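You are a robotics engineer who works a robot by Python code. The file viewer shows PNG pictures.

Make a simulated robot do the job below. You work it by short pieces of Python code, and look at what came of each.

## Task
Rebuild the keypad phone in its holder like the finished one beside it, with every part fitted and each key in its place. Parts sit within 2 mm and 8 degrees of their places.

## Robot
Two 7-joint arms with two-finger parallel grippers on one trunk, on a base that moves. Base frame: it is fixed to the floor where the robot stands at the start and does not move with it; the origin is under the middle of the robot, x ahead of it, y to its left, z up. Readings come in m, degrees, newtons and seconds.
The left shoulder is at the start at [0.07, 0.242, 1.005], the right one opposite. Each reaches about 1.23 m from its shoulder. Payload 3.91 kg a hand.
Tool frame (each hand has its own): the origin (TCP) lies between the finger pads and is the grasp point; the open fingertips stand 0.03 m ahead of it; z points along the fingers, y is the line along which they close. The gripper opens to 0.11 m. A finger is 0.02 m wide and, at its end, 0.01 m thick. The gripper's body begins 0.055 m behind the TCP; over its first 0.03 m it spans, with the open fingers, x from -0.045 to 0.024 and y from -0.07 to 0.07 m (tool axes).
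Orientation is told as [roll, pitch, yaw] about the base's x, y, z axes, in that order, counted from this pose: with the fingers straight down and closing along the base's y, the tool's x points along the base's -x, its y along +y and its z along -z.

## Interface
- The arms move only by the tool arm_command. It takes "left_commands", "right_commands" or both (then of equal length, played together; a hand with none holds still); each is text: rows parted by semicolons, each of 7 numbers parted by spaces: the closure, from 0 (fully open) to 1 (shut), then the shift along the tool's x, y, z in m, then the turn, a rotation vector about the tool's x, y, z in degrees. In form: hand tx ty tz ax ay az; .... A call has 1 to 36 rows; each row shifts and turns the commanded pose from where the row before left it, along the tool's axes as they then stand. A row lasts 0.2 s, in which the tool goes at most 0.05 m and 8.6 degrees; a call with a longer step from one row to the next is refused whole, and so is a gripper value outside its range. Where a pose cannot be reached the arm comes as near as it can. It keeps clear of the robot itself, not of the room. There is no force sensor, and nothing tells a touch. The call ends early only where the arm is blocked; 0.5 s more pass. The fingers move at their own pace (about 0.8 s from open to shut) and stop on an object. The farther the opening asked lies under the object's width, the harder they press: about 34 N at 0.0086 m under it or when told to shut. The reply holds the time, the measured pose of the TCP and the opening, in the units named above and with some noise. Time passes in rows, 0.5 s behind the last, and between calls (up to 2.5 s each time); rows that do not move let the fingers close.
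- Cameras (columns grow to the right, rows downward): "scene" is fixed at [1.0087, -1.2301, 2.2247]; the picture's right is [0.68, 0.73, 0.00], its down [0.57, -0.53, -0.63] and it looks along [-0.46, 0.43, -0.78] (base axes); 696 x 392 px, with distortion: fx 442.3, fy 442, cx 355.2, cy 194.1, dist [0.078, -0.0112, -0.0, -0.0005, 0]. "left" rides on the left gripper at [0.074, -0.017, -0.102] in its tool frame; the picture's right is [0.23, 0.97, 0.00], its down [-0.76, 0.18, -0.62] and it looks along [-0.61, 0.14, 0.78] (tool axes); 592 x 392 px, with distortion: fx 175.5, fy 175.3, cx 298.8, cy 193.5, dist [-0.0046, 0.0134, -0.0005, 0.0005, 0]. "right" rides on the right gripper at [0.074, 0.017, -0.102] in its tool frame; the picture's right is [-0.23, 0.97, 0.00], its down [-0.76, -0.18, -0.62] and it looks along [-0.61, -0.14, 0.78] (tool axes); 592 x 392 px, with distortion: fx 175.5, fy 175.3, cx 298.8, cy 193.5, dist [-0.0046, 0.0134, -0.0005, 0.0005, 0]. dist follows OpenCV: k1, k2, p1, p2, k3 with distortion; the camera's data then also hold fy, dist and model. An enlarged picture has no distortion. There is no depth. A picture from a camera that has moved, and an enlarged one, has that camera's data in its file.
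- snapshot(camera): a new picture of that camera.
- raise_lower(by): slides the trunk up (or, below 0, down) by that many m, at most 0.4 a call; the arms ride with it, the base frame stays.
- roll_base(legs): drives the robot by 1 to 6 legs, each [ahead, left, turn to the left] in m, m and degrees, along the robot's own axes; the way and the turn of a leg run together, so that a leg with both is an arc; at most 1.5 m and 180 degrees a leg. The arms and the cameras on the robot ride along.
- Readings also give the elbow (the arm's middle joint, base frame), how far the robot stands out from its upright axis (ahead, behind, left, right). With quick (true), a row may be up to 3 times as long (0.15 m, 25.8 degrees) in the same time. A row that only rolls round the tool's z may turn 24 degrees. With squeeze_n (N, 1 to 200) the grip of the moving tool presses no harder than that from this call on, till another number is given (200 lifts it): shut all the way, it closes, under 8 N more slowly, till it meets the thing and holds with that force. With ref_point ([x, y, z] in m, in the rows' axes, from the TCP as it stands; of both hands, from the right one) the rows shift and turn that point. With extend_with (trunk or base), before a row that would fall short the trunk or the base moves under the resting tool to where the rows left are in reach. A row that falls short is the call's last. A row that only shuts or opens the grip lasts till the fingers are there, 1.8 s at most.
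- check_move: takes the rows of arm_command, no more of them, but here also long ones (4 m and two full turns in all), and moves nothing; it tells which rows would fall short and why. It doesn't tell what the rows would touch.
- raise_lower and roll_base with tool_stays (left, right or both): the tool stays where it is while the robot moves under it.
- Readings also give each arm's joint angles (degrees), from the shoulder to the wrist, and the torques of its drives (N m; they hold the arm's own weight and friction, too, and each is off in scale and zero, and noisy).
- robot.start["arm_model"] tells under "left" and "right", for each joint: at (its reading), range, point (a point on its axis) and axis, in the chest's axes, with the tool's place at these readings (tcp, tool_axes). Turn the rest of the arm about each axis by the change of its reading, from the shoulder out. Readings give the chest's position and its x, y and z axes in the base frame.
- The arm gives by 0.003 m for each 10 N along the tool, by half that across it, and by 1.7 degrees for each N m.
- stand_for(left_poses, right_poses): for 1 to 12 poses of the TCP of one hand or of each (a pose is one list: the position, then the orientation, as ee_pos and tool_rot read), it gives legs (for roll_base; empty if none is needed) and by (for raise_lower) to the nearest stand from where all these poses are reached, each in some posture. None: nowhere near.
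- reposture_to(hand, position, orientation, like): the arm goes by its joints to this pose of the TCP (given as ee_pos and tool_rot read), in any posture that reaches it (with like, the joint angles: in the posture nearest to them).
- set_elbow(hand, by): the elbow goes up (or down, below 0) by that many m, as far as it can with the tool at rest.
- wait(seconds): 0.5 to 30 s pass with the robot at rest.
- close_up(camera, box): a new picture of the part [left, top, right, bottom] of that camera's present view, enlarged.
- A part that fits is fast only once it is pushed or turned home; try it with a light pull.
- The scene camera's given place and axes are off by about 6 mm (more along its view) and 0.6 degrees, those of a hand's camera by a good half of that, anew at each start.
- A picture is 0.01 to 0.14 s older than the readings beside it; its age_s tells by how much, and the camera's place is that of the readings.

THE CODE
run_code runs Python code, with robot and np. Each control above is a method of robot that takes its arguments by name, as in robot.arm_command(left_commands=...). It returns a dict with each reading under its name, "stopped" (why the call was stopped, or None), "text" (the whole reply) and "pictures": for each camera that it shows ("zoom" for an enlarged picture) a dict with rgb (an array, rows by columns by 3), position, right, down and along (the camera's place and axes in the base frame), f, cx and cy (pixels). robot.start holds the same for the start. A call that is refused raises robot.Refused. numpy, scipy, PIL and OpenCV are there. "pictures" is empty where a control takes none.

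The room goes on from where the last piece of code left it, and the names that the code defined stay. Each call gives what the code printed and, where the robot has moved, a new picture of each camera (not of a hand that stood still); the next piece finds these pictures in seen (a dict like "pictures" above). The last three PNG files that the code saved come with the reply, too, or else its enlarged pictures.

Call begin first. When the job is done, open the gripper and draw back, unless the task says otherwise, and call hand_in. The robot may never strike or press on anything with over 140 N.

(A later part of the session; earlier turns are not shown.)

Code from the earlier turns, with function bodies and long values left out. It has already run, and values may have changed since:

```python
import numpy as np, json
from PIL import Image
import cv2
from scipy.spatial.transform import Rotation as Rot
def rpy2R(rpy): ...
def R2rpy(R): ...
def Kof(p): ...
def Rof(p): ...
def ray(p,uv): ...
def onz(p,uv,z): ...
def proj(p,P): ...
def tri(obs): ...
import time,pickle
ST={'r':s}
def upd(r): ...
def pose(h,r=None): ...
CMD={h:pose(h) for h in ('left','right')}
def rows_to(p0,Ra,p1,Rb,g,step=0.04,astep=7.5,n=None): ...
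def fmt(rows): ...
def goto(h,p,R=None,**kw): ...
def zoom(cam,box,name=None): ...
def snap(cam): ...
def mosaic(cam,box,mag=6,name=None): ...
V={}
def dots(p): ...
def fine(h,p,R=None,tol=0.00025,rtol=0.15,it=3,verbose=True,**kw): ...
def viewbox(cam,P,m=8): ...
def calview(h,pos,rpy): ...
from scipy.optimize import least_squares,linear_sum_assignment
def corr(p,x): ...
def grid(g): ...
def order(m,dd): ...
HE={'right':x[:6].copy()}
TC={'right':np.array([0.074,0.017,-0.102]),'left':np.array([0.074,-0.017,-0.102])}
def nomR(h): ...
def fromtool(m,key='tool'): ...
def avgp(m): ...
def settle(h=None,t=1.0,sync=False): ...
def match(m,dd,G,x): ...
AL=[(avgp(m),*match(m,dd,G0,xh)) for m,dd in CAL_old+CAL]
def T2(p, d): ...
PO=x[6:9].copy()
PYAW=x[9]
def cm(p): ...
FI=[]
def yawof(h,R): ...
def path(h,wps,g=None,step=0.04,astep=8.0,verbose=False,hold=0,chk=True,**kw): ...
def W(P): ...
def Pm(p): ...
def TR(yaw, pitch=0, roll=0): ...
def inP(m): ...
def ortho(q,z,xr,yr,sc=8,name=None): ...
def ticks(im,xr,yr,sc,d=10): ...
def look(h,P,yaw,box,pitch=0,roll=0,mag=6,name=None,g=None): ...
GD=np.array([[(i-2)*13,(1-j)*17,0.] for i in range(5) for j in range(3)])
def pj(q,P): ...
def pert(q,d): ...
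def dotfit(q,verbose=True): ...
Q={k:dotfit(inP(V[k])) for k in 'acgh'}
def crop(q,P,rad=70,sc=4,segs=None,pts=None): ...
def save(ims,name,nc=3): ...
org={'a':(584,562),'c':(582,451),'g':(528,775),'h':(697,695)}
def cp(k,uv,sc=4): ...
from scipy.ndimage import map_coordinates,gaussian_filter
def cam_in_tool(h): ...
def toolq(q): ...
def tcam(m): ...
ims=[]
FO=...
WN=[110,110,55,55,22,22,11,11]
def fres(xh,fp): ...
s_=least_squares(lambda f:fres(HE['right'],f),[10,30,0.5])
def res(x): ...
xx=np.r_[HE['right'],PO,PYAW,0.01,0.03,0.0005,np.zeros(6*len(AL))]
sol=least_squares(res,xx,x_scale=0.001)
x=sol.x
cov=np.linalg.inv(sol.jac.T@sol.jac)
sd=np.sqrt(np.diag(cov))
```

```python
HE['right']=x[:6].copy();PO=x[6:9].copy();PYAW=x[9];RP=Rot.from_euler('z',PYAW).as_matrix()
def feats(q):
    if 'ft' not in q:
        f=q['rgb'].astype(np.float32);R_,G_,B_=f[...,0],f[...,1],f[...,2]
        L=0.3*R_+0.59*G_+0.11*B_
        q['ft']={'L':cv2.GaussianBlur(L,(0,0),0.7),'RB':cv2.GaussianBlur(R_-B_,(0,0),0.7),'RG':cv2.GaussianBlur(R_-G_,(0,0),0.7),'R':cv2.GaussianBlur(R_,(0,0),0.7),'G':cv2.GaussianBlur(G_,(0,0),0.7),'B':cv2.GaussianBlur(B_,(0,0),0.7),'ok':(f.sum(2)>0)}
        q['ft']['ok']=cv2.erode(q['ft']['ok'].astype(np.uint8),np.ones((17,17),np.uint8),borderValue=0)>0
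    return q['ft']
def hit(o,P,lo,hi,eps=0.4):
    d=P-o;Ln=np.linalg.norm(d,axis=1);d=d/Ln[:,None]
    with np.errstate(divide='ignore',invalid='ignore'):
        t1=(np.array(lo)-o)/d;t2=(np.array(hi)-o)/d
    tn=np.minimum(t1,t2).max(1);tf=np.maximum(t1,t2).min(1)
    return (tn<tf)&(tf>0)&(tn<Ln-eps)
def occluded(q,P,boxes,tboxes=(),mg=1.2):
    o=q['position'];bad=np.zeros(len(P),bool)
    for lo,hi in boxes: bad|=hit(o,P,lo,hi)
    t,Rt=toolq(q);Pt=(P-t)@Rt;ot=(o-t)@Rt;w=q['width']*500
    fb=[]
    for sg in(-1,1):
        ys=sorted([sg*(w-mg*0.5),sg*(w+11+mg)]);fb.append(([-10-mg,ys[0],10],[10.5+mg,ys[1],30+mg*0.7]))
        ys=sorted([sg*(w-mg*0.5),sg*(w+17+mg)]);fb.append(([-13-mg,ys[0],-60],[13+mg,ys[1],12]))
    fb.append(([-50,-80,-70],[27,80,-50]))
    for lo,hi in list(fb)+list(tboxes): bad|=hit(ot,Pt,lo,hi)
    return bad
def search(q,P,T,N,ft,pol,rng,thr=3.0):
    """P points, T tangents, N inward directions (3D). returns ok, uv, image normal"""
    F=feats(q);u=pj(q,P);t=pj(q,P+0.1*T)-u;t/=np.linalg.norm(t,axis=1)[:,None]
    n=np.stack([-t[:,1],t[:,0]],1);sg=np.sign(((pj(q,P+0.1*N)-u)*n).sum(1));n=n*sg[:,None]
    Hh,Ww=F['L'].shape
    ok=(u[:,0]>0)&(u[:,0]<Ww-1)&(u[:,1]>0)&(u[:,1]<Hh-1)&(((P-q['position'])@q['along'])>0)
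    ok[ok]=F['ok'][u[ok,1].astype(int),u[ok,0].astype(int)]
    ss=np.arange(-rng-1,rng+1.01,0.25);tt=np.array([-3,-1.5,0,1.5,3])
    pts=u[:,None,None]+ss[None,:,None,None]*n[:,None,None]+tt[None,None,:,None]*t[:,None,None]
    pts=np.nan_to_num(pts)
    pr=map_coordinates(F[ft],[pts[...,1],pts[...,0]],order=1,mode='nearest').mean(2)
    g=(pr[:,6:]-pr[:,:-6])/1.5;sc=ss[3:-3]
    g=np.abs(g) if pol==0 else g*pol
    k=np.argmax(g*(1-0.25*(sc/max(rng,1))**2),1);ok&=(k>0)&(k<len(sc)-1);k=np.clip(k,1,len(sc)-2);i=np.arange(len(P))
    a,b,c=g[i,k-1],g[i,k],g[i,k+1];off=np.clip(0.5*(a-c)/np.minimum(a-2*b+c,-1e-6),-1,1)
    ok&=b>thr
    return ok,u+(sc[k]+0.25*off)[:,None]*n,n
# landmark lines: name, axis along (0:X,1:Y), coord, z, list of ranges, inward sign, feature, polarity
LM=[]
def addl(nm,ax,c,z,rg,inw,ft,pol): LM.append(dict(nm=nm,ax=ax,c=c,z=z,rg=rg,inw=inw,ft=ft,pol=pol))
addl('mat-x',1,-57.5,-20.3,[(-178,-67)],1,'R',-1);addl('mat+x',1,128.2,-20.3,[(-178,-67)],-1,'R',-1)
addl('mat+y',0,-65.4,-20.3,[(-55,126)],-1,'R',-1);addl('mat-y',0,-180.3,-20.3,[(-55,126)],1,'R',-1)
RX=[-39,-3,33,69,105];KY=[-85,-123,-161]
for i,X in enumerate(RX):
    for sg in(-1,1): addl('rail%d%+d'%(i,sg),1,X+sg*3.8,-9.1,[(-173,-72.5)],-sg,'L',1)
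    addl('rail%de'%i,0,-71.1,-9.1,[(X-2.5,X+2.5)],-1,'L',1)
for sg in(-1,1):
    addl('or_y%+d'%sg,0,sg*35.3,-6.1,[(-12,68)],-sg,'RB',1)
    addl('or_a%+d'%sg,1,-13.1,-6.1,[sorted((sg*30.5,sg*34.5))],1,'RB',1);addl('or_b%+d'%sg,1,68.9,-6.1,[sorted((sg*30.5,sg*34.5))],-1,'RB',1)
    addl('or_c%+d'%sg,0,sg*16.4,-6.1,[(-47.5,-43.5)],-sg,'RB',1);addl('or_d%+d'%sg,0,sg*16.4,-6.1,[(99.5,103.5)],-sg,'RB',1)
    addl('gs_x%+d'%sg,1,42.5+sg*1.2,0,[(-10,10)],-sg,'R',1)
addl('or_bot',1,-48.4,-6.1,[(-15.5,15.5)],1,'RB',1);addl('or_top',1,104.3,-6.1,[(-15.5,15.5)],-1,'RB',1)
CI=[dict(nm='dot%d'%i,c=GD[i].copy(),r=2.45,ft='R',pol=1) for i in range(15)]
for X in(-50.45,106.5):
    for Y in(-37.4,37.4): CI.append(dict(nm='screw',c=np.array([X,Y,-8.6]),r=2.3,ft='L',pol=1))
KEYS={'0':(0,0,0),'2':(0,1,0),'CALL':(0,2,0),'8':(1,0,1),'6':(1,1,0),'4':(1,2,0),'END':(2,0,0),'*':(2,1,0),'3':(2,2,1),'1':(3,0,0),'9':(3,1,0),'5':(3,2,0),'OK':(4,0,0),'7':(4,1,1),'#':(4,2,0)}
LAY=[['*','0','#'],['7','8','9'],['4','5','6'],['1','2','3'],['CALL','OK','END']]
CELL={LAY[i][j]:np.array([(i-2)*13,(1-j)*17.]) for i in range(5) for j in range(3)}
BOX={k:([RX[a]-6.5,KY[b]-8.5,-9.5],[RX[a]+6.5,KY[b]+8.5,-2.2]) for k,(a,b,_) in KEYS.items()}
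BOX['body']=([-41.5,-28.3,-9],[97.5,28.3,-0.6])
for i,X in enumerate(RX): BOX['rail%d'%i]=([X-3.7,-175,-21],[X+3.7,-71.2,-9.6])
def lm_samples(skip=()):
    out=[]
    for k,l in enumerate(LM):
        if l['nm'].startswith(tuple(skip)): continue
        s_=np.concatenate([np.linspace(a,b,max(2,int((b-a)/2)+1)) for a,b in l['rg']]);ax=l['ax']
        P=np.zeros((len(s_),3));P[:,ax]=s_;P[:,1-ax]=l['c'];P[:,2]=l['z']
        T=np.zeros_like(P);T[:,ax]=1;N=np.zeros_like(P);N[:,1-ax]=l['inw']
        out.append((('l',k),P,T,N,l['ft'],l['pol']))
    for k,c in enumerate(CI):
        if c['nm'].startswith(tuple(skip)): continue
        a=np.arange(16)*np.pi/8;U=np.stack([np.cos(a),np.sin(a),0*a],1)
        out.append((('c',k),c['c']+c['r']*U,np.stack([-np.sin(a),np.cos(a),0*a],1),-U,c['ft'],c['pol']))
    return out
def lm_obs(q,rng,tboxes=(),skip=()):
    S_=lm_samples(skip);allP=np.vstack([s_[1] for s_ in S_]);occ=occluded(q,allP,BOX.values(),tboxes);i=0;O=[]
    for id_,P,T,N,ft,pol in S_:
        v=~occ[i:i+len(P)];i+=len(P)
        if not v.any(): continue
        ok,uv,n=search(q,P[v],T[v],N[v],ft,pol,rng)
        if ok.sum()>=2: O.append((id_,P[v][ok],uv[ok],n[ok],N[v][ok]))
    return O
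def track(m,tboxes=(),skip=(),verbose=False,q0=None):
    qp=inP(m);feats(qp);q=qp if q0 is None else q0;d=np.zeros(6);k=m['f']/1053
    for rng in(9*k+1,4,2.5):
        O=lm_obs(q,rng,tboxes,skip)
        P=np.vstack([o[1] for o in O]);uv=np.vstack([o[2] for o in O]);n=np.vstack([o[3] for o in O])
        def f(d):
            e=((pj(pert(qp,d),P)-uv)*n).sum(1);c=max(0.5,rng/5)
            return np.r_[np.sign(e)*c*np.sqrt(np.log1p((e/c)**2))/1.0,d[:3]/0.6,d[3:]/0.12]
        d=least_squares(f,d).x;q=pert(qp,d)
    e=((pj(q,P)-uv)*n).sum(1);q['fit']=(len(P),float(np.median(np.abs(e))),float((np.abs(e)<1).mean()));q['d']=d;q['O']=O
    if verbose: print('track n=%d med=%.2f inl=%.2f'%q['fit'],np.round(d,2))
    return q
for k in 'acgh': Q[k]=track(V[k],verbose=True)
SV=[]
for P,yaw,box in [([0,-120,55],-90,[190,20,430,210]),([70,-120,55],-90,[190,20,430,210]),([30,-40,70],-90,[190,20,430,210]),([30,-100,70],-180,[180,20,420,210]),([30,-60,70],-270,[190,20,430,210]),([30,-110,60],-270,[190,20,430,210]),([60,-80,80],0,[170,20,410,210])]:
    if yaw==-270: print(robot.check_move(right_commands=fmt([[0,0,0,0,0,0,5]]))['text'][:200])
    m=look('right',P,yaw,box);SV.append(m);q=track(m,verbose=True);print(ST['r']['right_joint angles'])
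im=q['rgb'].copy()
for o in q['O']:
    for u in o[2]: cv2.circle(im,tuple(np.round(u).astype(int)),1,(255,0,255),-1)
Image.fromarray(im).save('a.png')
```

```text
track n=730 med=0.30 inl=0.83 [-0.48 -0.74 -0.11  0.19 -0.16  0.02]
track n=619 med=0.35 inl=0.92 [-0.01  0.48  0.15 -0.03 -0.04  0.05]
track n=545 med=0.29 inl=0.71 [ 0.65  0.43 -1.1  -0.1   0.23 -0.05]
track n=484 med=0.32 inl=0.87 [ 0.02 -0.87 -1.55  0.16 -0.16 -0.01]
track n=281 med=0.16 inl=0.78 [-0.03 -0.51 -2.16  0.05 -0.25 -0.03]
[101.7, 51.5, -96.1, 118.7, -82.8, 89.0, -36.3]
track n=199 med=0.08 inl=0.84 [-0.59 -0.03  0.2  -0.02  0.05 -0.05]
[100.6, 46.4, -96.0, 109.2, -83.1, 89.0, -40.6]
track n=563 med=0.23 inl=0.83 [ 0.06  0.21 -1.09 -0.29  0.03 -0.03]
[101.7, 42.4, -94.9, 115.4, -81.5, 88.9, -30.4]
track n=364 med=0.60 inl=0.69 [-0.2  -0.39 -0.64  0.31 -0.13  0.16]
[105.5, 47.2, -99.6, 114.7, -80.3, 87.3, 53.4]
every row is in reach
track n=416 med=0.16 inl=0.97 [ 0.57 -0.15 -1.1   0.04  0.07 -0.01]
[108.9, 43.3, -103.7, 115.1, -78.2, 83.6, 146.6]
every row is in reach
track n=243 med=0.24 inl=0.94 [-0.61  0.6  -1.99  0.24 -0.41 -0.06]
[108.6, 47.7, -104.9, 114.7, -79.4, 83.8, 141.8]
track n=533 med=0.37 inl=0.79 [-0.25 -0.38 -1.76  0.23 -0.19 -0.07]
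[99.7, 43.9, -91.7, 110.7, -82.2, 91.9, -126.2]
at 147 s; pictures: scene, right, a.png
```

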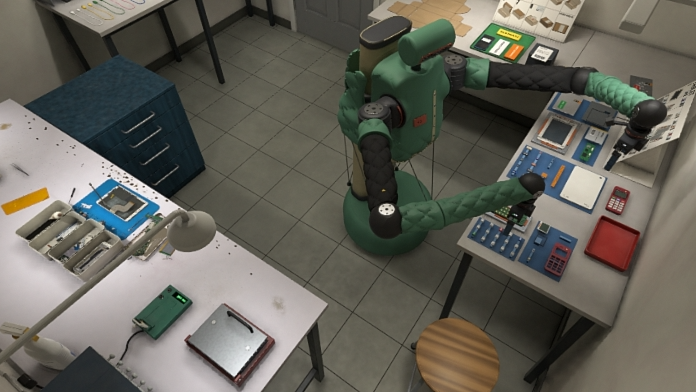

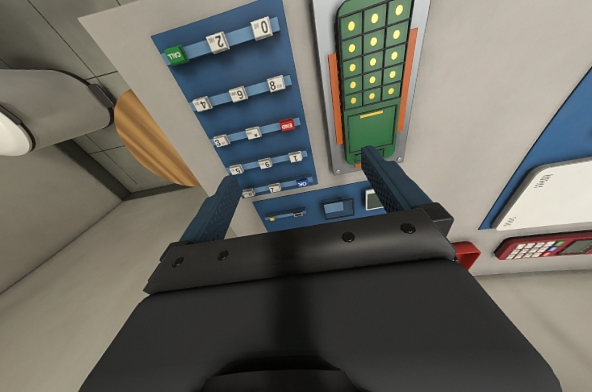

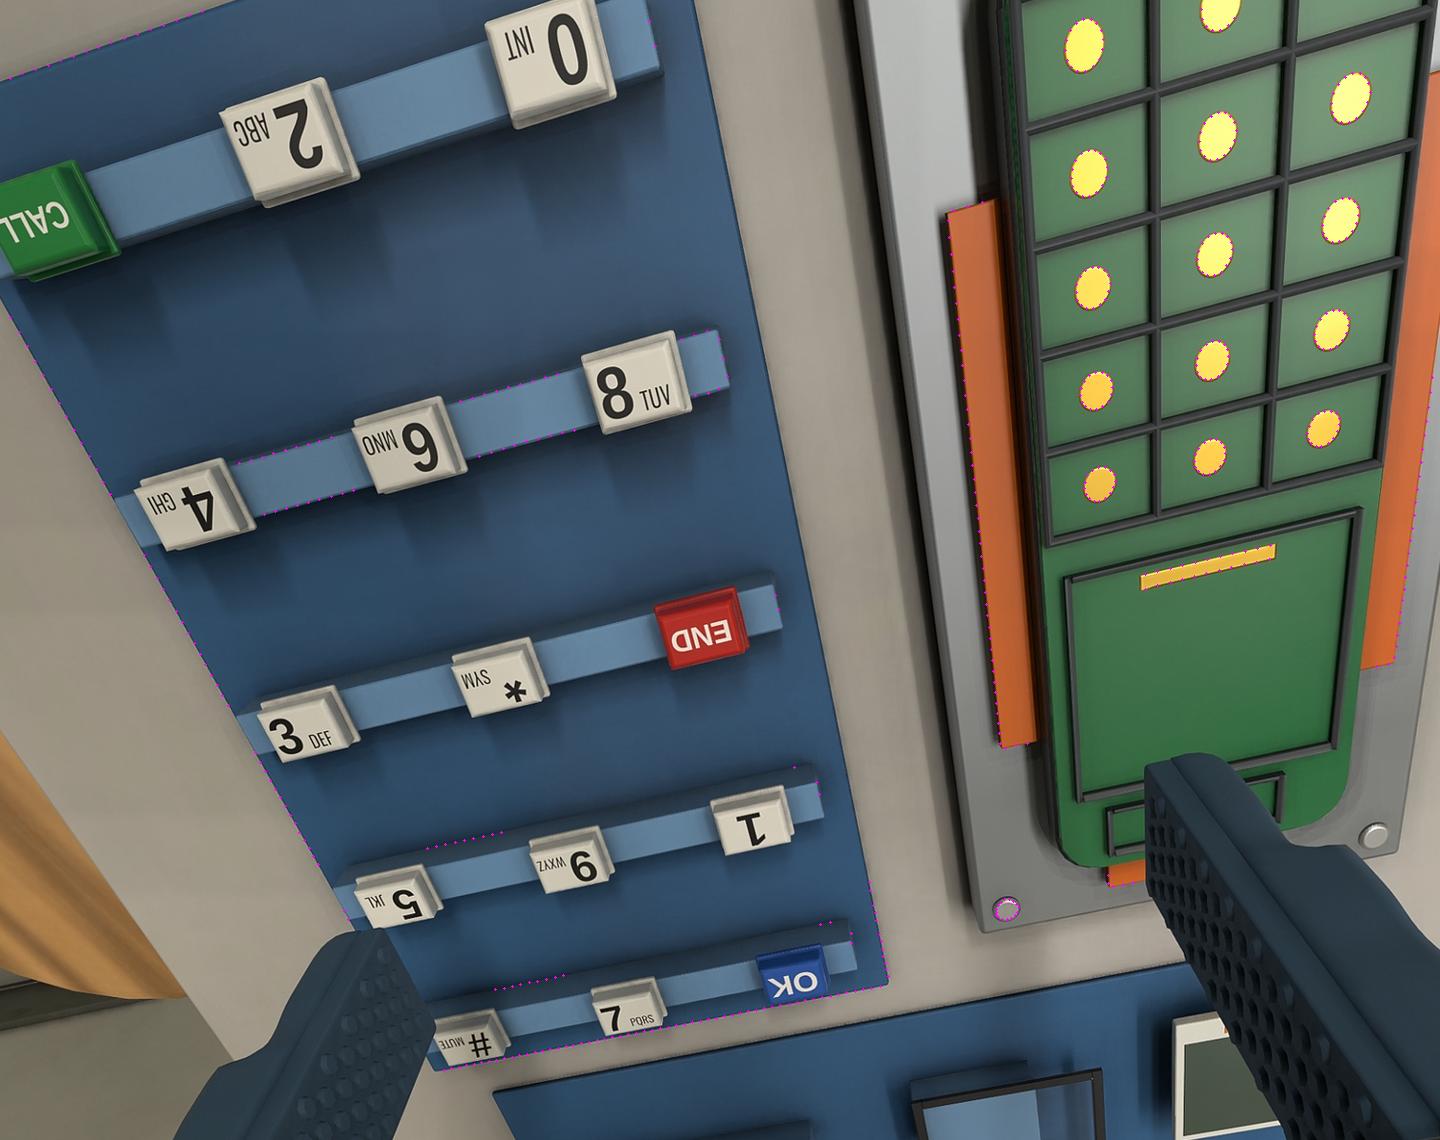

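```python
RX=[-41,-3,35,73,111]
for l in LM:
    if l['nm'].startswith('rail'):
        i=int(l['nm'][4])
        if l['nm'].endswith('e'): l['rg']=[(RX[i]-2.5,RX[i]+2.5)]
        else: l['c']=RX[i]-l['inw']*3.8
for k,(a,b,_) in KEYS.items(): BOX[k]=([RX[a]-6.5,KY[b]-8.5,-9.5],[RX[a]+6.5,KY[b]+8.5,-2.2])
for i,X in enumerate(RX): BOX['rail%d'%i]=([X-3.7,-175,-21],[X+3.7,-71.2,-9.6])
VS=[V[k] for k in 'acgh']+SV
from scipy.sparse import lil_matrix
def grp(nm): return 'mat' if nm.startswith('mat') else 'rail' if nm.startswith('rail') else 'or' if nm.startswith('or') else 'gs' if nm.startswith('gs') else nm[:3]
def ba(VS,rng):
    qs=[track(m) for m in VS];qp=[inP(m) for m in VS];Os=[lm_obs(q,rng) for q in qs]
    groups=sorted({grp(l['nm']) for l in LM}|{'scr'});gi={g:i for i,g in enumerate(groups)}
    nl=len(LM);ng=len(groups);nv=len(VS);ns=len(CI)
    # params: line coords, group z, circle xy, radii(2), views
    o1=nl;o2=o1+ng;o3=o2+2*ns;o4=o3+2;o5=o4+6*nv
    def f(x):
        out=[]
        for v,O in enumerate(Os):
            q=pert(qp[v],x[o4+6*v:o4+6*v+6]+qs[v]['d'])
            Ps=[]
            for (t,k),P,uv,n,N in O:
                P=P.copy()
                if t=='l': l=LM[k];P[:,1-l['ax']]+=x[k];P[:,2]+=x[o1+gi[grp(l['nm'])]]
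                elif k<15: P-=N*x[o3]
                else: P-=N*x[o3+1];P[:,:2]+=x[o2+2*k:o2+2*k+2];P[:,2]+=x[o1+gi['scr']]
                Ps.append(P)
            e=((pj(q,np.vstack(Ps))-np.vstack([o[2] for o in O]))*np.vstack([o[3] for o in O])).sum(1)
            out.append(np.sign(e)*0.7*np.sqrt(np.log1p((e/0.7)**2)))
            d=x[o4+6*v:o4+6*v+6]+qs[v]['d'];out.append(np.r_[(d[:3]-x[o5:o5+3])/0.6,d[3:]/0.12])
        out.append(x[:o4]/5)
        return np.concatenate(out)
    s_=least_squares(f,np.zeros(o5+3),max_nfev=15);x=s_.x
    for k,l in enumerate(LM): l['c']+=x[k];l['z']+=x[o1+gi[grp(l['nm'])]]
    for k,c in enumerate(CI):
        if k<15: c['r']+=x[o3]
        else: c['r']+=x[o3+1];c['c'][:2]+=x[o2+2*k:o2+2*k+2];c['c'][2]+=x[o1+gi['scr']]
    print('rms',s_.fun.std(),'mean offset',x[o5:])
    return x[o5:]
t=time.time()
for rng in(7,4,2.5): off=ba(VS,rng)
print(time.time()-t)
print([(l['nm'],round(l['c'],2),round(l['z'],2)) for l in LM]);print(CI[0],CI[15:])
QS=[track(m,verbose=True) for m in VS]
```

```text
rms 0.2780575389550121 mean offset [ 0.1674 -0.0628 -0.3969]
rms 0.2753260956973988 mean offset [ 0.1805 -0.0614 -0.4072]
rms 0.2729952327523984 mean offset [ 0.1789 -0.0606 -0.407 ]
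58.95252776145935
[('mat-x', np.float64(-57.97), np.float64(-19.73)), ('mat+x', np.float64(128.15), np.float64(-19.73)), ('mat+y', np.float64(-64.99), np.float64(-19.73)), ('mat-y', np.float64(-181.13), np.float64(-19.73)), ('rail0-1', np.float64(-44.88), np.float64(-9.21)), ('rail0+1', np.float64(-37.3), np.float64(-9.21)), ('rail0e', np.float64(-71.13), np.float64(-9.21)), ('rail1-1', np.float64(-6.86), np.float64(-9.21)), ('rail1+1', np.float64(0.8), np.float64(-9.21)), ('rail1e', np.float64(-71.15), np.float64(-9.21)), ('rail2-1', np.float64(31.13), np.float64(-9.21)), ('rail2+1', np.float64(38.87), np.float64(-9.21)), ('rail2e', np.float64(-71.15), np.float64(-9.21)), ('rail3-1', np.float64(69.13), np.float64(-9.21)), ('rail3+1', np.float64(76.92), np.float64(-9.21)), ('rail3e', np.float64(-71.15), np.float64(-9.21)), ('rail4-1', np.float64(107.12), np.float64(-9.21)), ('rail4+1', np.float64(114.95), np.float64(-9.21)), ('rail4e', np.float64(-71.12), np.float64(-9.21)), ('or_y-1', np.float64(-35.49), np.float64(-5.88)), ('or_a-1', np.float64(-12.99), np.float64(-5.88)), ('or_b-1', np.float64(69.11), np.float64(-5.88)), ('or_c-1', np.float64(-16.51), np.float64(-5.88)), ('or_d-1', np.float64(-16.52), np.float64(-5.88)), ('gs_x-1', np.float64(41.41), np.float64(0.03)), ('or_y+1', np.float64(35.33), np.float64(-5.88)), ('or_a+1', np.float64(-13.0), np.float64(-5.88)), ('or_b+1', np.float64(69.13), np.float64(-5.88)), ('or_c+1', np.float64(16.39), np.float64(-5.88)), ('or_d+1', np.float64(16.42), np.float64(-5.88)), ('gs_x+1', np.float64(43.62), np.float64(0.03)), ('or_bot', np.float64(-48.36), np.float64(-5.88)), ('or_top', np.float64(104.47), np.float64(-5.88))]
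{'nm': 'dot0', 'c': array([-26.,  17.,   0.]), 'r': np.float64(2.4331843171675924), 'ft': 'R', 'pol': 1} [{'nm': 'screw', 'c': array([-50.4362, -37.343 ,  -7.9307]), 'r': np.float64(2.314043889498821), 'ft': 'L', 'pol': 1}, {'nm': 'screw', 'c': array([-50.4171,  37.4516,  -7.9307]), 'r': np.float64(2.314043889498821), 'ft': 'L', 'pol': 1}, {'nm': 'screw', 'c': array([106.3785, -37.3887,  -7.9307]), 'r': np.float64(2.314043889498821), 'ft': 'L', 'pol': 1}, {'nm': 'screw', 'c': array([106.3365,  37.3844,  -7.9307]), 'r': np.float64(2.314043889498821), 'ft': 'L', 'pol': 1}]
track n=873 med=0.13 inl=0.97 [-0.22  0.29  0.78 -0.06 -0.05 -0.06]
track n=753 med=0.15 inl=1.00 [ 0.42 -0.57 -0.04  0.27  0.08 -0.02]
track n=712 med=0.18 inl=0.99 [ 0.26  0.21 -0.79 -0.03  0.09 -0.07]
track n=683 med=0.13 inl=0.96 [ 0.06 -0.14 -0.63 -0.09 -0.05 -0.1 ]
track n=496 med=0.12 inl=0.99 [ 1.22  0.03 -0.94  0.03  0.13 -0.07]
track n=423 med=0.12 inl=0.94 [-0.52  0.09  0.32  0.05  0.05 -0.06]
track n=648 med=0.20 inl=0.99 [ 0.19 -0.28 -0.95 -0.13  0.07 -0.05]
track n=631 med=0.16 inl=0.91 [ 0.06 -0.58  0.23  0.15 -0.02 -0.  ]
track n=692 med=0.11 inl=0.98 [ 0.17 -0.33 -0.85  0.03 -0.04 -0.05]
track n=418 med=0.13 inl=1.00 [ 0.24  0.16 -0.65  0.11 -0.13 -0.05]
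track n=740 med=0.17 inl=0.97 [ 0.05  0.49 -0.88 -0.08 -0.07 -0.13]
at 147 s; pictures: none, as the robot has not moved
```

```python
PO=PO-RP@off/1000
from scipy.spatial import ConvexHull
def rect(a,b,z): return [[a,b,z],[-a,b,z],[-a,-b,z],[a,-b,z]]
def keyshape(d):
    fx,fy,hf,cx,cy,h,ch=d
    return [np.array(rect(fx,fy,0)+rect(fx,fy,hf)),np.array(rect(cx,cy,hf)+rect(cx,cy,h-ch)+rect(cx-ch,cy-ch,h))]
def xf(p6,P): return np.array(P)@Rot.from_euler('xyz',p6[3:6],degrees=True).as_matrix().T+p6[:3]
def sil(q,parts,step=0.7):
    """silhouette samples: list of (part,i,j,t)"""
    U=[pj(q,P) for P in parts];Hs=[ConvexHull(u) for u in U];out=[]
    for k,(P,u,H) in enumerate(zip(parts,U,Hs)):
        v=H.vertices
        for i,j in zip(v,np.roll(v,-1)):
            Lp=np.linalg.norm(u[i]-u[j]);L3=np.linalg.norm(P[i]-P[j])
            if Lp<9: continue
            for t in np.linspace(4/Lp,1-4/Lp,max(1,int(min(Lp/4,L3/step)))):
                x=u[i]*(1-t)+u[j]*t
                if all(kk==k or (Hs[kk].equations@np.r_[x,1]).max()>1.5 for kk in range(len(parts))): out.append((k,i,j,t))
    return out
def silpts(parts,S_): return np.array([parts[k][i]*(1-t)+parts[k][j]*t for k,i,j,t in S_])
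def sil_obs(q,parts,ft,pol,rng,boxes=(),mg=0.3,thr=3.0):
    S_=sil(q,parts);P=silpts(parts,S_);T=np.array([parts[k][j]-parts[k][i] for k,i,j,t in S_]);T/=np.linalg.norm(T,axis=1)[:,None]
    N=np.array([parts[k].mean(0) for k,i,j,t in S_])-P;N/=np.linalg.norm(N,axis=1)[:,None]
    ok,uv,n=search(q,P,T,N,ft,pol,rng,thr);ok&=~occluded(q,P,boxes,mg=mg)
    return [s_ for s_,o in zip(S_,ok) if o],uv[ok],n[ok]
def rob(e,c): return np.sign(e)*c*np.sqrt(np.log1p((e/c)**2))
KD=np.array([5.35,7.35,1.2,4.5,6.5,6.6,0.6])
KP={k:np.array([RX[a],KY[b],-9.2,0,0,0.]) for k,(a,b,_) in KEYS.items()}
KF={k:('R',1) for k in KEYS};KF['CALL']=('RB',1);KF['END']=('RB',1);KF['OK']=('G',0)
QS=[track(m) for m in VS]
names=[k for k in KEYS]
for rng in(6,3,2):
    O=[]
    for ki,k in enumerate(names):
        for q in QS:
            S_,uv,n=sil_obs(q,[xf(KP[k],P) for P in keyshape(KD)],*KF[k],rng,mg=1)
            if len(S_)>8: O.append((ki,q,np.array([s_[:3] for s_ in S_]),np.array([s_[3] for s_ in S_]),uv,n,1.0 if KF[k][0]=='R' else 0.3))
    def f(x):
        sh=keyshape(x[:7]);Vx=np.vstack(sh);out=[]
        for ki,q,I,t,uv,n,w in O:
            o=I[:,0]*8;P=Vx[o+I[:,1]]*(1-t[:,None])+Vx[o+I[:,2]]*t[:,None]
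            p=x[8+3*ki:11+3*ki];P=xf(np.array([p[0],p[1],x[7],0,0,p[2]]),P)
            out.append(w*rob(((pj(q,P)-uv)*n).sum(1),0.7))
        return np.concatenate(out)
    s_=least_squares(f,np.r_[KD,KP['0'][2],np.concatenate([KP[k][[0,1,5]] for k in names])],max_nfev=12);x=s_.x;KD=x[:7]
    for ki,k in enumerate(names): KP[k]=np.array([x[8+3*ki],x[9+3*ki],x[7],0,0,x[10+3*ki]])
    print(KD,x[7],s_.fun.std())
for k in names: print(k,KP[k])
def wire(parts):
    sg=[]
    for P in parts:
        for r_ in range(len(P)//4):
            for i in range(4):
                sg.append((P[4*r_+i],P[4*r_+(i+1)%4]))
                if r_: sg.append((P[4*r_+i],P[4*r_+i-4]))
    return sg
ims=[]
for k,v in [('8',4),('8',3),('0',4),('*',5),('1',9),('6',10)]:
    ims.append(crop(QS[v],KP[k][:3]+[0,0,3],85,3,wire([xf(KP[k],P) for P in keyshape(KD)])))
save(ims,'a.png')
```

```text
[   5.5235    7.4641    0.1506    4.7315    6.6833 3251.2304 3246.8045] -8.143811687879957 0.31219718314160855
Traceback (most recent call last):
  File "code23", line 46, in <module>
    s_=least_squares(f,np.r_[KD,KP['0'][2],np.concatenate([KP[k][[0,1,5]] for k in names])],max_nfev=12);x=s_.x;KD=x[:7]
  File "code23", line 45, in f
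    return np.concatenate(out)
           ~~~~~~~~~~~~~~^^^^^
ValueError: need at least one array to concatenate
at 147 s; pictures: none, as the robot has not moved
```

```python
KD=np.array([5.45,7.45,1.2,4.7,6.7,6.3,0.6]);KD0=KD.copy()
KP={k:np.array([RX[a],KY[b],-9.2,0,0,0.]) for k,(a,b,_) in KEYS.items()}
for rng in(5,3,2):
    O=[]
    for ki,k in enumerate(names):
        for q in QS:
            S_,uv,n=sil_obs(q,[xf(KP[k],P) for P in keyshape(KD)],*KF[k],rng,mg=1)
            if len(S_)>8: O.append((ki,q,np.array([s_[:3] for s_ in S_]),np.array([s_[3] for s_ in S_]),uv,n,1.0 if KF[k][0]=='R' else 0.3))
    def f(x):
        sh=keyshape(x[:7]);Vx=np.vstack(sh);out=[]
        for ki,q,I,t,uv,n,w in O:
            o=I[:,0]*8;P=Vx[o+I[:,1]]*(1-t[:,None])+Vx[o+I[:,2]]*t[:,None]
            p=x[8+3*ki:11+3*ki];P=xf(np.array([p[0],p[1],x[7],0,0,p[2]]),P)
            out.append(w*rob(((pj(q,P)-uv)*n).sum(1),0.7))
        out.append((x[:7]-KD0)/[1,1,0.05,1,1,1,0.001]);out.append([(x[7]+9.2)*1000])
        return np.concatenate(out)
    s_=least_squares(f,np.r_[KD,KP['0'][2],np.concatenate([KP[k][[0,1,5]] for k in names])],max_nfev=12);x=s_.x;KD=x[:7]
    for ki,k in enumerate(names): KP[k]=np.array([x[8+3*ki],x[9+3*ki],x[7],0,0,x[10+3*ki]])
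    print(KD,x[7],s_.fun.std())
for k in names: print(k,KP[k])
def wire(parts):
    sg=[]
    for P in parts:
        for r_ in range(len(P)//4):
            for i in range(4):
                sg.append((P[4*r_+i],P[4*r_+(i+1)%4]))
                if r_: sg.append((P[4*r_+i],P[4*r_+i-4]))
    return sg
ims=[]
for k,v in [('8',4),('8',3),('0',4),('*',5),('1',9),('6',10)]:
    ims.append(crop(QS[v],KP[k][:3]+[0,0,3],85,3,wire([xf(KP[k],P) for P in keyshape(KD)])))
save(ims,'a.png')
# top height from the print: compare top views between pictures
for k in('8','6','9'):
    best=[]
    for z in np.arange(-4,-1.5,0.1):
        xr=(KP[k][0]-3.5,KP[k][0]+3.5);yr=(KP[k][1]-5.5,KP[k][1]+5.5)
        os_=[ortho(QS[v],z,xr,yr,10)[...,0].astype(float) for v in(1,3,4,5,10)];os_=[(o-o.mean())/o.std() for o in os_]
        best.append((np.mean(os_,0).std(),z))
    print(k,max(best))
```

```text
[5.361  7.1743 1.4304 4.7475 6.7139 5.9174 0.6   ] -9.198888115083014 0.5407718255687521
[5.3362 7.1605 1.3261 4.7476 6.7341 5.9029 0.6   ] -9.199038511268991 0.5157850744699706
[5.33   7.1525 1.3022 4.747  6.7375 5.8995 0.6   ] -9.199088692279549 0.48977727615422667
0 [-41.0407 -85.0157  -9.1991   0.       0.      -0.1111]
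2 [ -41.0151 -123.082    -9.1991    0.        0.        0.0193]
CALL [ -41.036  -161.067    -9.1991    0.        0.        0.227 ]
8 [ -2.9414 -85.009   -9.1991   0.       0.       0.0987]
6 [  -2.9239 -123.1128   -9.1991    0.        0.       -0.1038]
4 [  -2.9596 -161.1841   -9.1991    0.        0.        0.0649]
END [ 35.0172 -85.0072  -9.1991   0.       0.      -0.0395]
* [  35.0255 -123.1214   -9.1991    0.        0.       -0.0238]
3 [  35.0228 -161.1976   -9.1991    0.        0.        0.0315]
1 [ 73.1613 -85.0438  -9.1991   0.       0.      -0.0659]
9 [  73.148  -123.176    -9.1991    0.        0.       -0.1153]
5 [  73.1419 -161.1313   -9.1991    0.        0.       -0.0289]
OK [111.2409 -85.0123  -9.1991   0.       0.       0.2239]
7 [ 111.2662 -123.1677   -9.1991    0.        0.        0.057 ]
# [ 111.1812 -161.1533   -9.1991    0.        0.       -0.1949]
8 (np.float64(0.9912279850157524), np.float64(-2.799999999999999))
6 (np.float64(0.9295380459933444), np.float64(-2.899999999999999))
9 (np.float64(0.9353582090852167), np.float64(-2.799999999999999))
at 147 s; pictures: a.png
```

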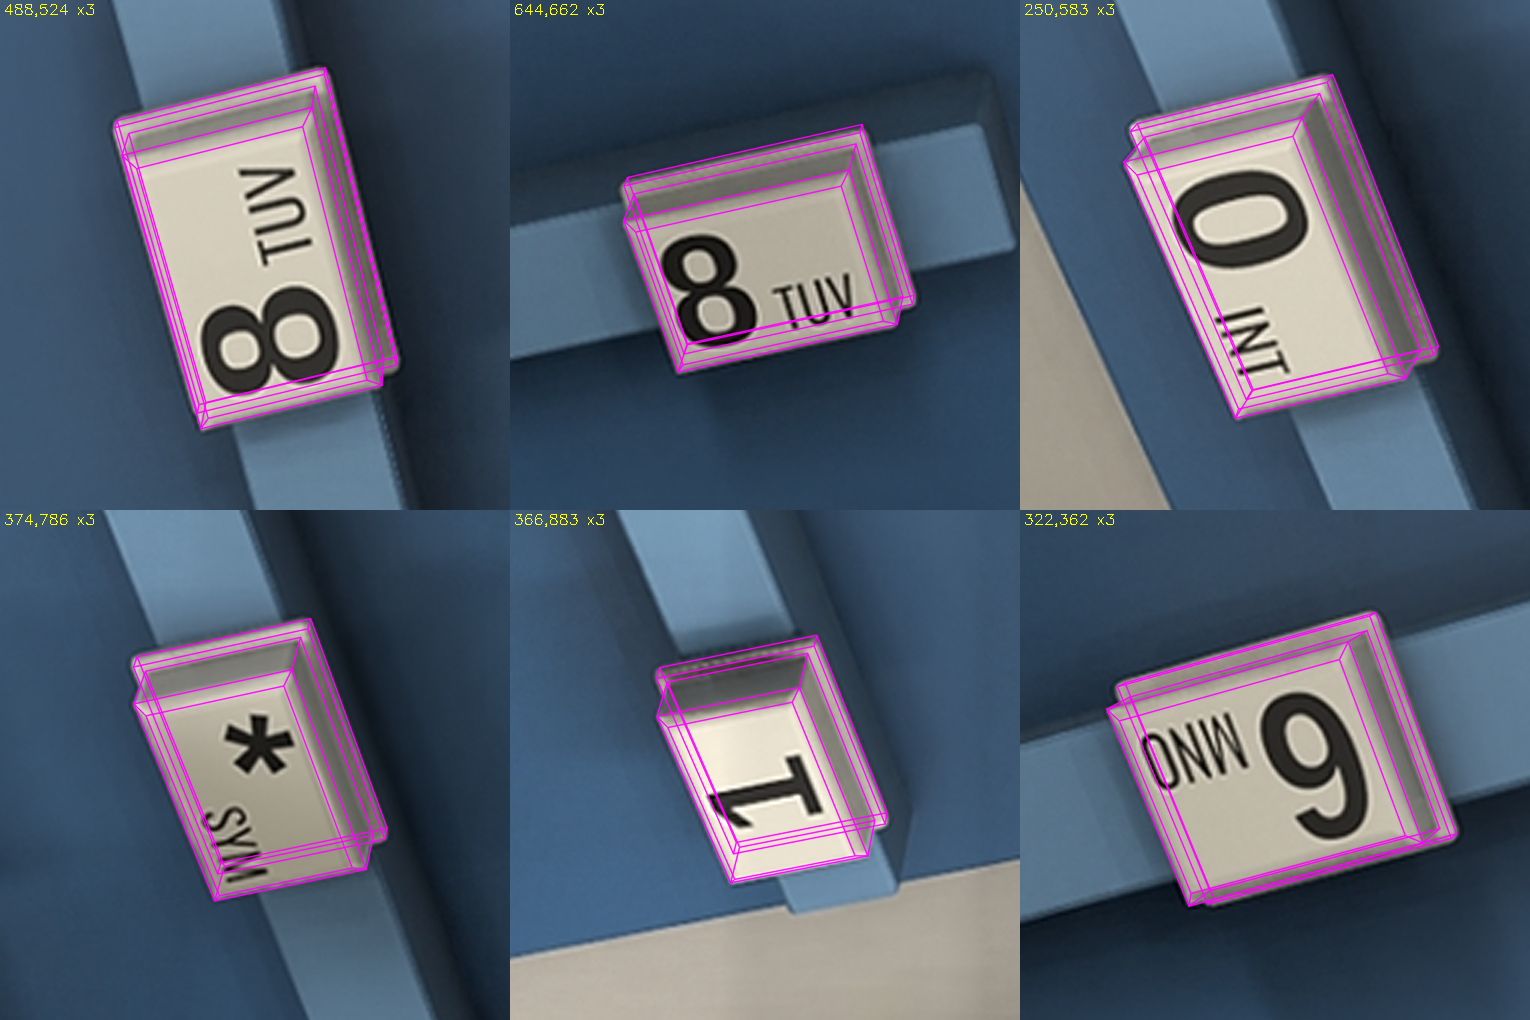

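```python
KD=np.array([5.35,7.25,1.3,4.75,6.75,6.3,0.9])
xr=(-36,-4);yr=(-30,30)
ims=[ticks(ortho(QS[v],0,xr,yr,13),xr,yr,13,5) for v in(2,8,3,1)]
for v in(2,8,3,1): print(QS[v]['position'])
save(ims,'a.png',2)
xr=(66,100);yr=(-30,30)
ims=[ticks(ortho(QS[v],0,xr,yr,13),xr,yr,13,5) for v in(2,8,0,1)]
save(ims,'b.png',2)
# wall ridge height by photo consistency
for nm,xr,yr in[('keys',(-8,-5),(-5,5)),('keysY',(-3,3),(7,10)),('lcd',(36.5,39.5),(-15,15)),('ear',(84,90),(-4,-1))]:
    b=[]
    for z in np.arange(0,3,0.1):
        os_=[ortho(QS[v],z,xr,yr,10).astype(float) for v in(1,2,0,8,6)];os_=[o[...,1]-o[...,2] for o in os_];os_=[(o-o.mean())/o.std() for o in os_]
        b.append((round(np.mean(os_,0).std(),3),round(z,1)))
    print(nm,max(b))
```

```text
[ 31.5537   7.6118 172.6793]
[  10.818  -138.8223  173.2652]
[-68.3208 -42.05   171.3423]
[ 82.2704 -24.0816 195.3148]
keys (np.float64(0.992), np.float64(0.9))
keysY (np.float64(0.958), np.float64(0.9))
lcd (np.float64(0.989), np.float64(1.1))
ear (np.float64(0.971), np.float64(1.0))
at 147 s; pictures: a.png, b.png
```

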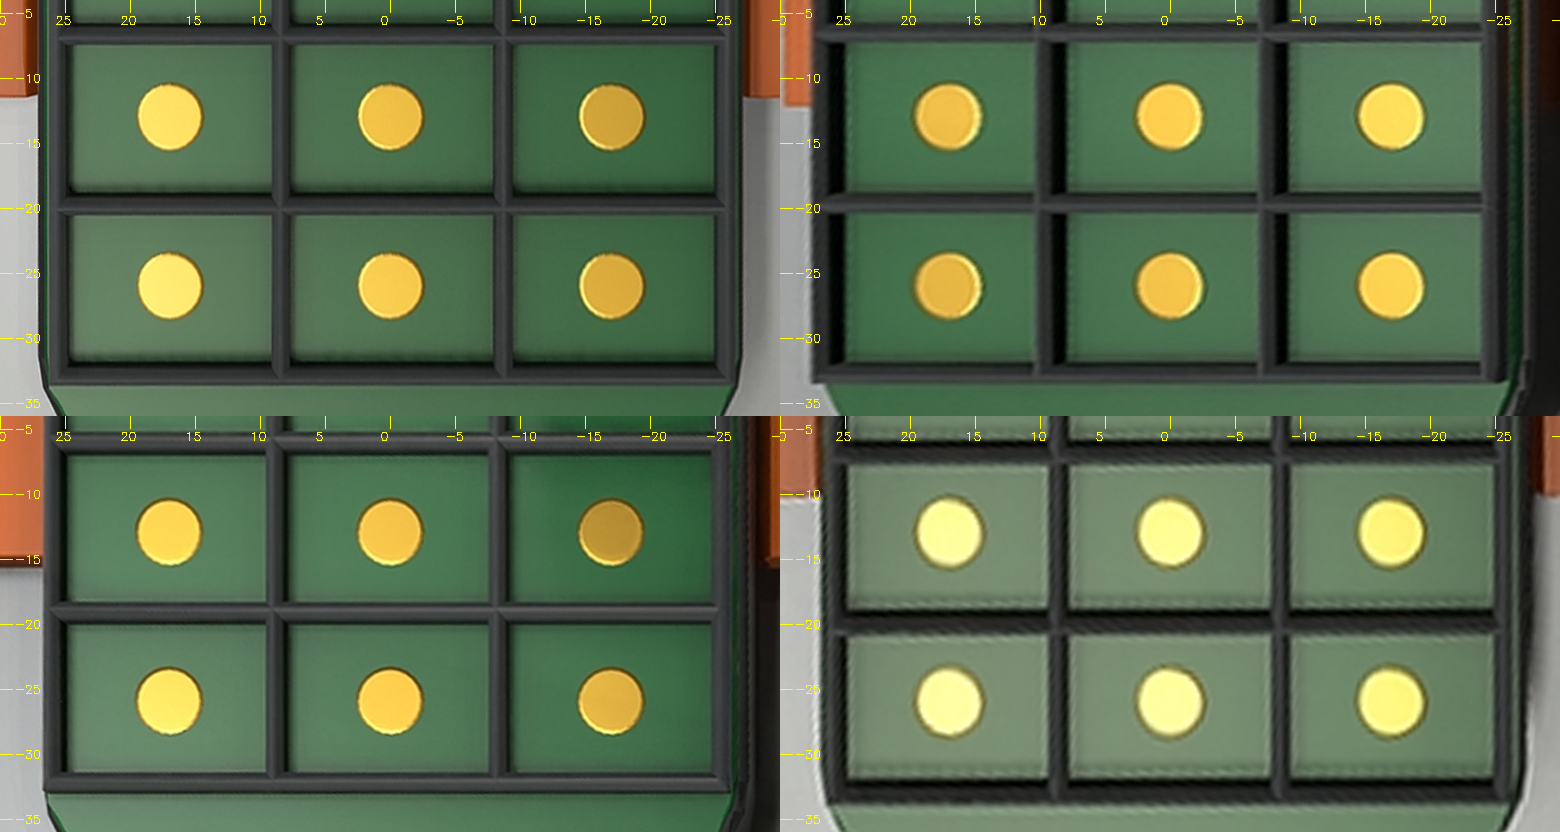

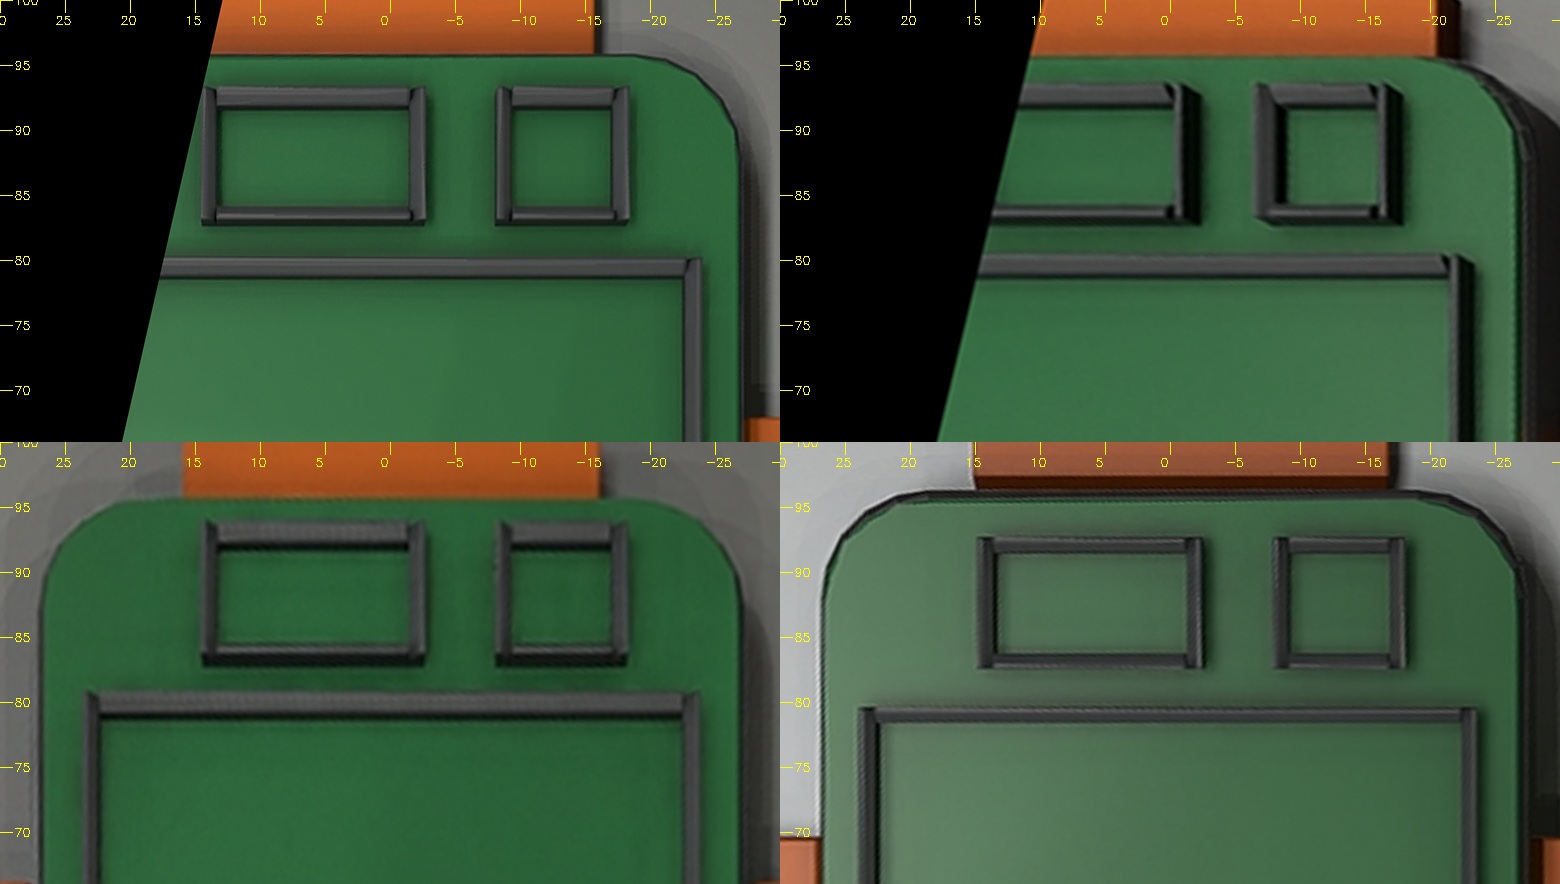

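```python
KZ=6.4
gx,gy=np.meshgrid(np.arange(-3.6,3.61,0.12),np.arange(-5.6,5.61,0.12),indexing='ij');TP=np.stack([gx.ravel(),gy.ravel(),np.full(gx.size,KZ)],1)
KCH={k:'L' for k in KEYS};KCH['END']='G';KCH['OK']='R';KCH['CALL']='R'
def samp(q,P,ch):
    u=pj(q,P);return map_coordinates(feats(q)[ch],[u[:,1],u[:,0]],order=1,mode='nearest')
def nz(a): return (a-a.mean())/(a.std()+1e-6)
for k,(a,b,fl) in KEYS.items(): KP[k][5]=180.*fl;KP[k][2]=-9.2
TM={}
for k in KEYS:
    acc=[];P=xf(KP[k],TP)
    for q in QS:
        u=pj(q,P);Hh,Ww=q['rgb'].shape[:2]
        if u.min()<5 or u[:,0].max()>Ww-5 or u[:,1].max()>Hh-5 or occluded(q,P[::50],[]).any(): continue
        area=ConvexHull(u[::7]).volume;acc.append((area,nz(samp(q,P,KCH[k]))))
    acc.sort(key=lambda a:-a[0]);TM[k]=nz(np.mean([a[1] for a in acc[:3]],0))
Image.fromarray(np.clip(128+50*np.vstack([np.hstack([TM[k].reshape(gx.shape)[::-1,::-1] for k in row]) for row in LAY[::-1]]),0,255).astype(np.uint8)).resize((3*94*2,5*61*2)).save('b.png')
def p6RT(p6): return p6[:3],Rot.from_euler('xyz',p6[3:6],degrees=True).as_matrix()
def RTp6(t,R): return np.r_[t,Rot.from_matrix(R).as_euler('xyz',degrees=True)]
def keyfit(qs,k,p0,sig=(1,1,0.3,2,2,3),srch=1.5,usesil=True,boxes=(),verbose=True):
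    if isinstance(qs,dict): qs=[qs]
    p0=np.array(p0,float);p=p0.copy();ch=KCH[k];sub=slice(None,None,3)
    best=(-9,)
    for dx in np.arange(-srch,srch+.01,0.3):
        for dy in np.arange(-srch,srch+.01,0.3):
            c=sum((nz(samp(q,xf(p0+[dx,dy,0,0,0,0],TP[::7]),ch))*TM[k][::7]).mean() for q in qs)
            if c>best[0]: best=(c,dx,dy)
    p[:2]+=best[1:]
    for rng in((None,4,2.5) if usesil else (None,)):
        SO=[]
        if rng: SO=[(q,*sil_obs(q,[xf(p,P) for P in keyshape(KD)],*KF[k],rng,boxes)) for q in qs]
        def f(p):
            out=[(nz(samp(q,xf(p,TP[sub]),ch))-TM[k][sub])*0.6 for q in qs]+[(p-p0)/sig]
            for q,S_,uv,n in SO:
                if len(S_): out.append(rob(((pj(q,silpts([xf(p,P) for P in keyshape(KD)],S_))-uv)*n).sum(1),0.7))
            return np.concatenate(out)
        p=least_squares(lambda d:f(p+d),np.zeros(6),diff_step=None,jac=lambda d:np.stack([(f(p+d+e*0.02)-f(p+d-e*0.02))/0.04 for e in np.eye(6)],1),max_nfev=25).x+p
    cc=[round(float((nz(samp(q,xf(p,TP),ch))*TM[k]).mean()),3) for q in qs]
    if verbose: print('key',k,np.round(p,2),'ncc',cc)
    return p,min(cc)
TIP=np.array([0,0,30.])
def tip(q): t,Rt=toolq(q);return t+Rt@TIP,Rt
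def Rrel(yaw,pitch=0,roll=0): return rpy2R([roll,pitch,yaw])
OFF={'p':np.zeros(3),'R':np.eye(3)}
def cmd_tip(P,Rt):
    Rc=OFF['R']@Rt;return W(np.array(P,float)+OFF['p']-Rc@TIP),RP@Rc
def mv(pts,g=None,step=0.04,**kw):
    """pts: list of (tip position in phone mm, tool R in phone frame[, step])"""
    return path('right',[cmd_tip(a[0],a[1])+tuple(a[2:]) for a in pts],g=g,step=step,**kw)
SBOX=[195,45,405,205]
def see(tboxes=(),box=None,t=0.8,verbose=False,skip=()):
    if t: settle(t=t)
    return track(mosaic('right',box or SBOX,6),tboxes,skip,verbose)
def learn(q,gain=1.0):
    P,Rt=tip(q);pc,Rc=CMD['right'];Rc=RP.T@Rc;Pc=Pm(pc)+Rc@TIP
    OFF['p']=OFF['p']+gain*(Pc-P-OFF['p']);OFF['R']=Rc@Rt.T
def servo(P,Rt,tol=0.15,rtol=0.3,it=5,tboxes=(),step=0.02,box=None,verbose=True):
    P=np.array(P,float)
    for i in range(it):
        mv([(P,Rt)],step=step);q=see(tboxes,box);Pa,Ra=tip(q);e=Pa-P;er=np.degrees(Rot.from_matrix(Ra@Rt.T).as_rotvec())
        if verbose: print(' servo',i,'err',np.round(e,2),np.round(er,2),'fit n=%d med=%.2f inl=%.2f'%q['fit'],'d',np.round(q['d'],1))
        if q['fit'][0]<80 or q['fit'][2]<0.7: raise RuntimeError('bad tracking')
        if np.abs(e).max()<tol and np.abs(er).max()<rtol: break
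        learn(q)
    return q
def gw(w): return 1-w/110.
k='0';Rk=Rrel(-90)
mv([([60,-80,45],Rrel(0)),(KP[k][:3]+[0,0,40],Rk)],g=gw(18))
q=servo(KP[k][:3]+[0,0,12],Rk)
Image.fromarray(q['rgb']).save('a.png')
p,c=keyfit(q,k,KP[k])
```

```text
servo 0 err [-1.26  0.    1.75] [-0.03  0.01 -0.23] fit n=307 med=0.20 inl=0.96 d [-0.1  0.8 -0.  -0.1  0.1 -0. ]
 servo 1 err [ 0.8  0.1 -0.4] [-0.05  0.06  0.27] fit n=302 med=0.18 inl=0.97 d [ 0.5  0.   0.1 -0.   0.1 -0. ]
 servo 2 err [-0.3   0.59  0.16] [ 0.01  0.11 -0.23] fit n=303 med=0.19 inl=0.96 d [ 0.2 -0.3 -0.3 -0.1  0.  -0.1]
 servo 3 err [ 0.55 -0.04 -0.34] [ 0.03  0.12 -0.23] fit n=304 med=0.21 inl=0.97 d [-0.9  1.2  0.8 -0.1  0.1 -0.1]
 servo 4 err [-0.01 -0.39  0.19] [0.04 0.17 0.27] fit n=302 med=0.18 inl=0.97 d [-0.8  0.5  0.1 -0.1  0.1 -0.1]
key 0 [-40.88 -85.27  -9.4   -0.5   -2.04   0.27] ncc [0.963]
at 157 s; pictures: scene, right, b.png, a.png
```

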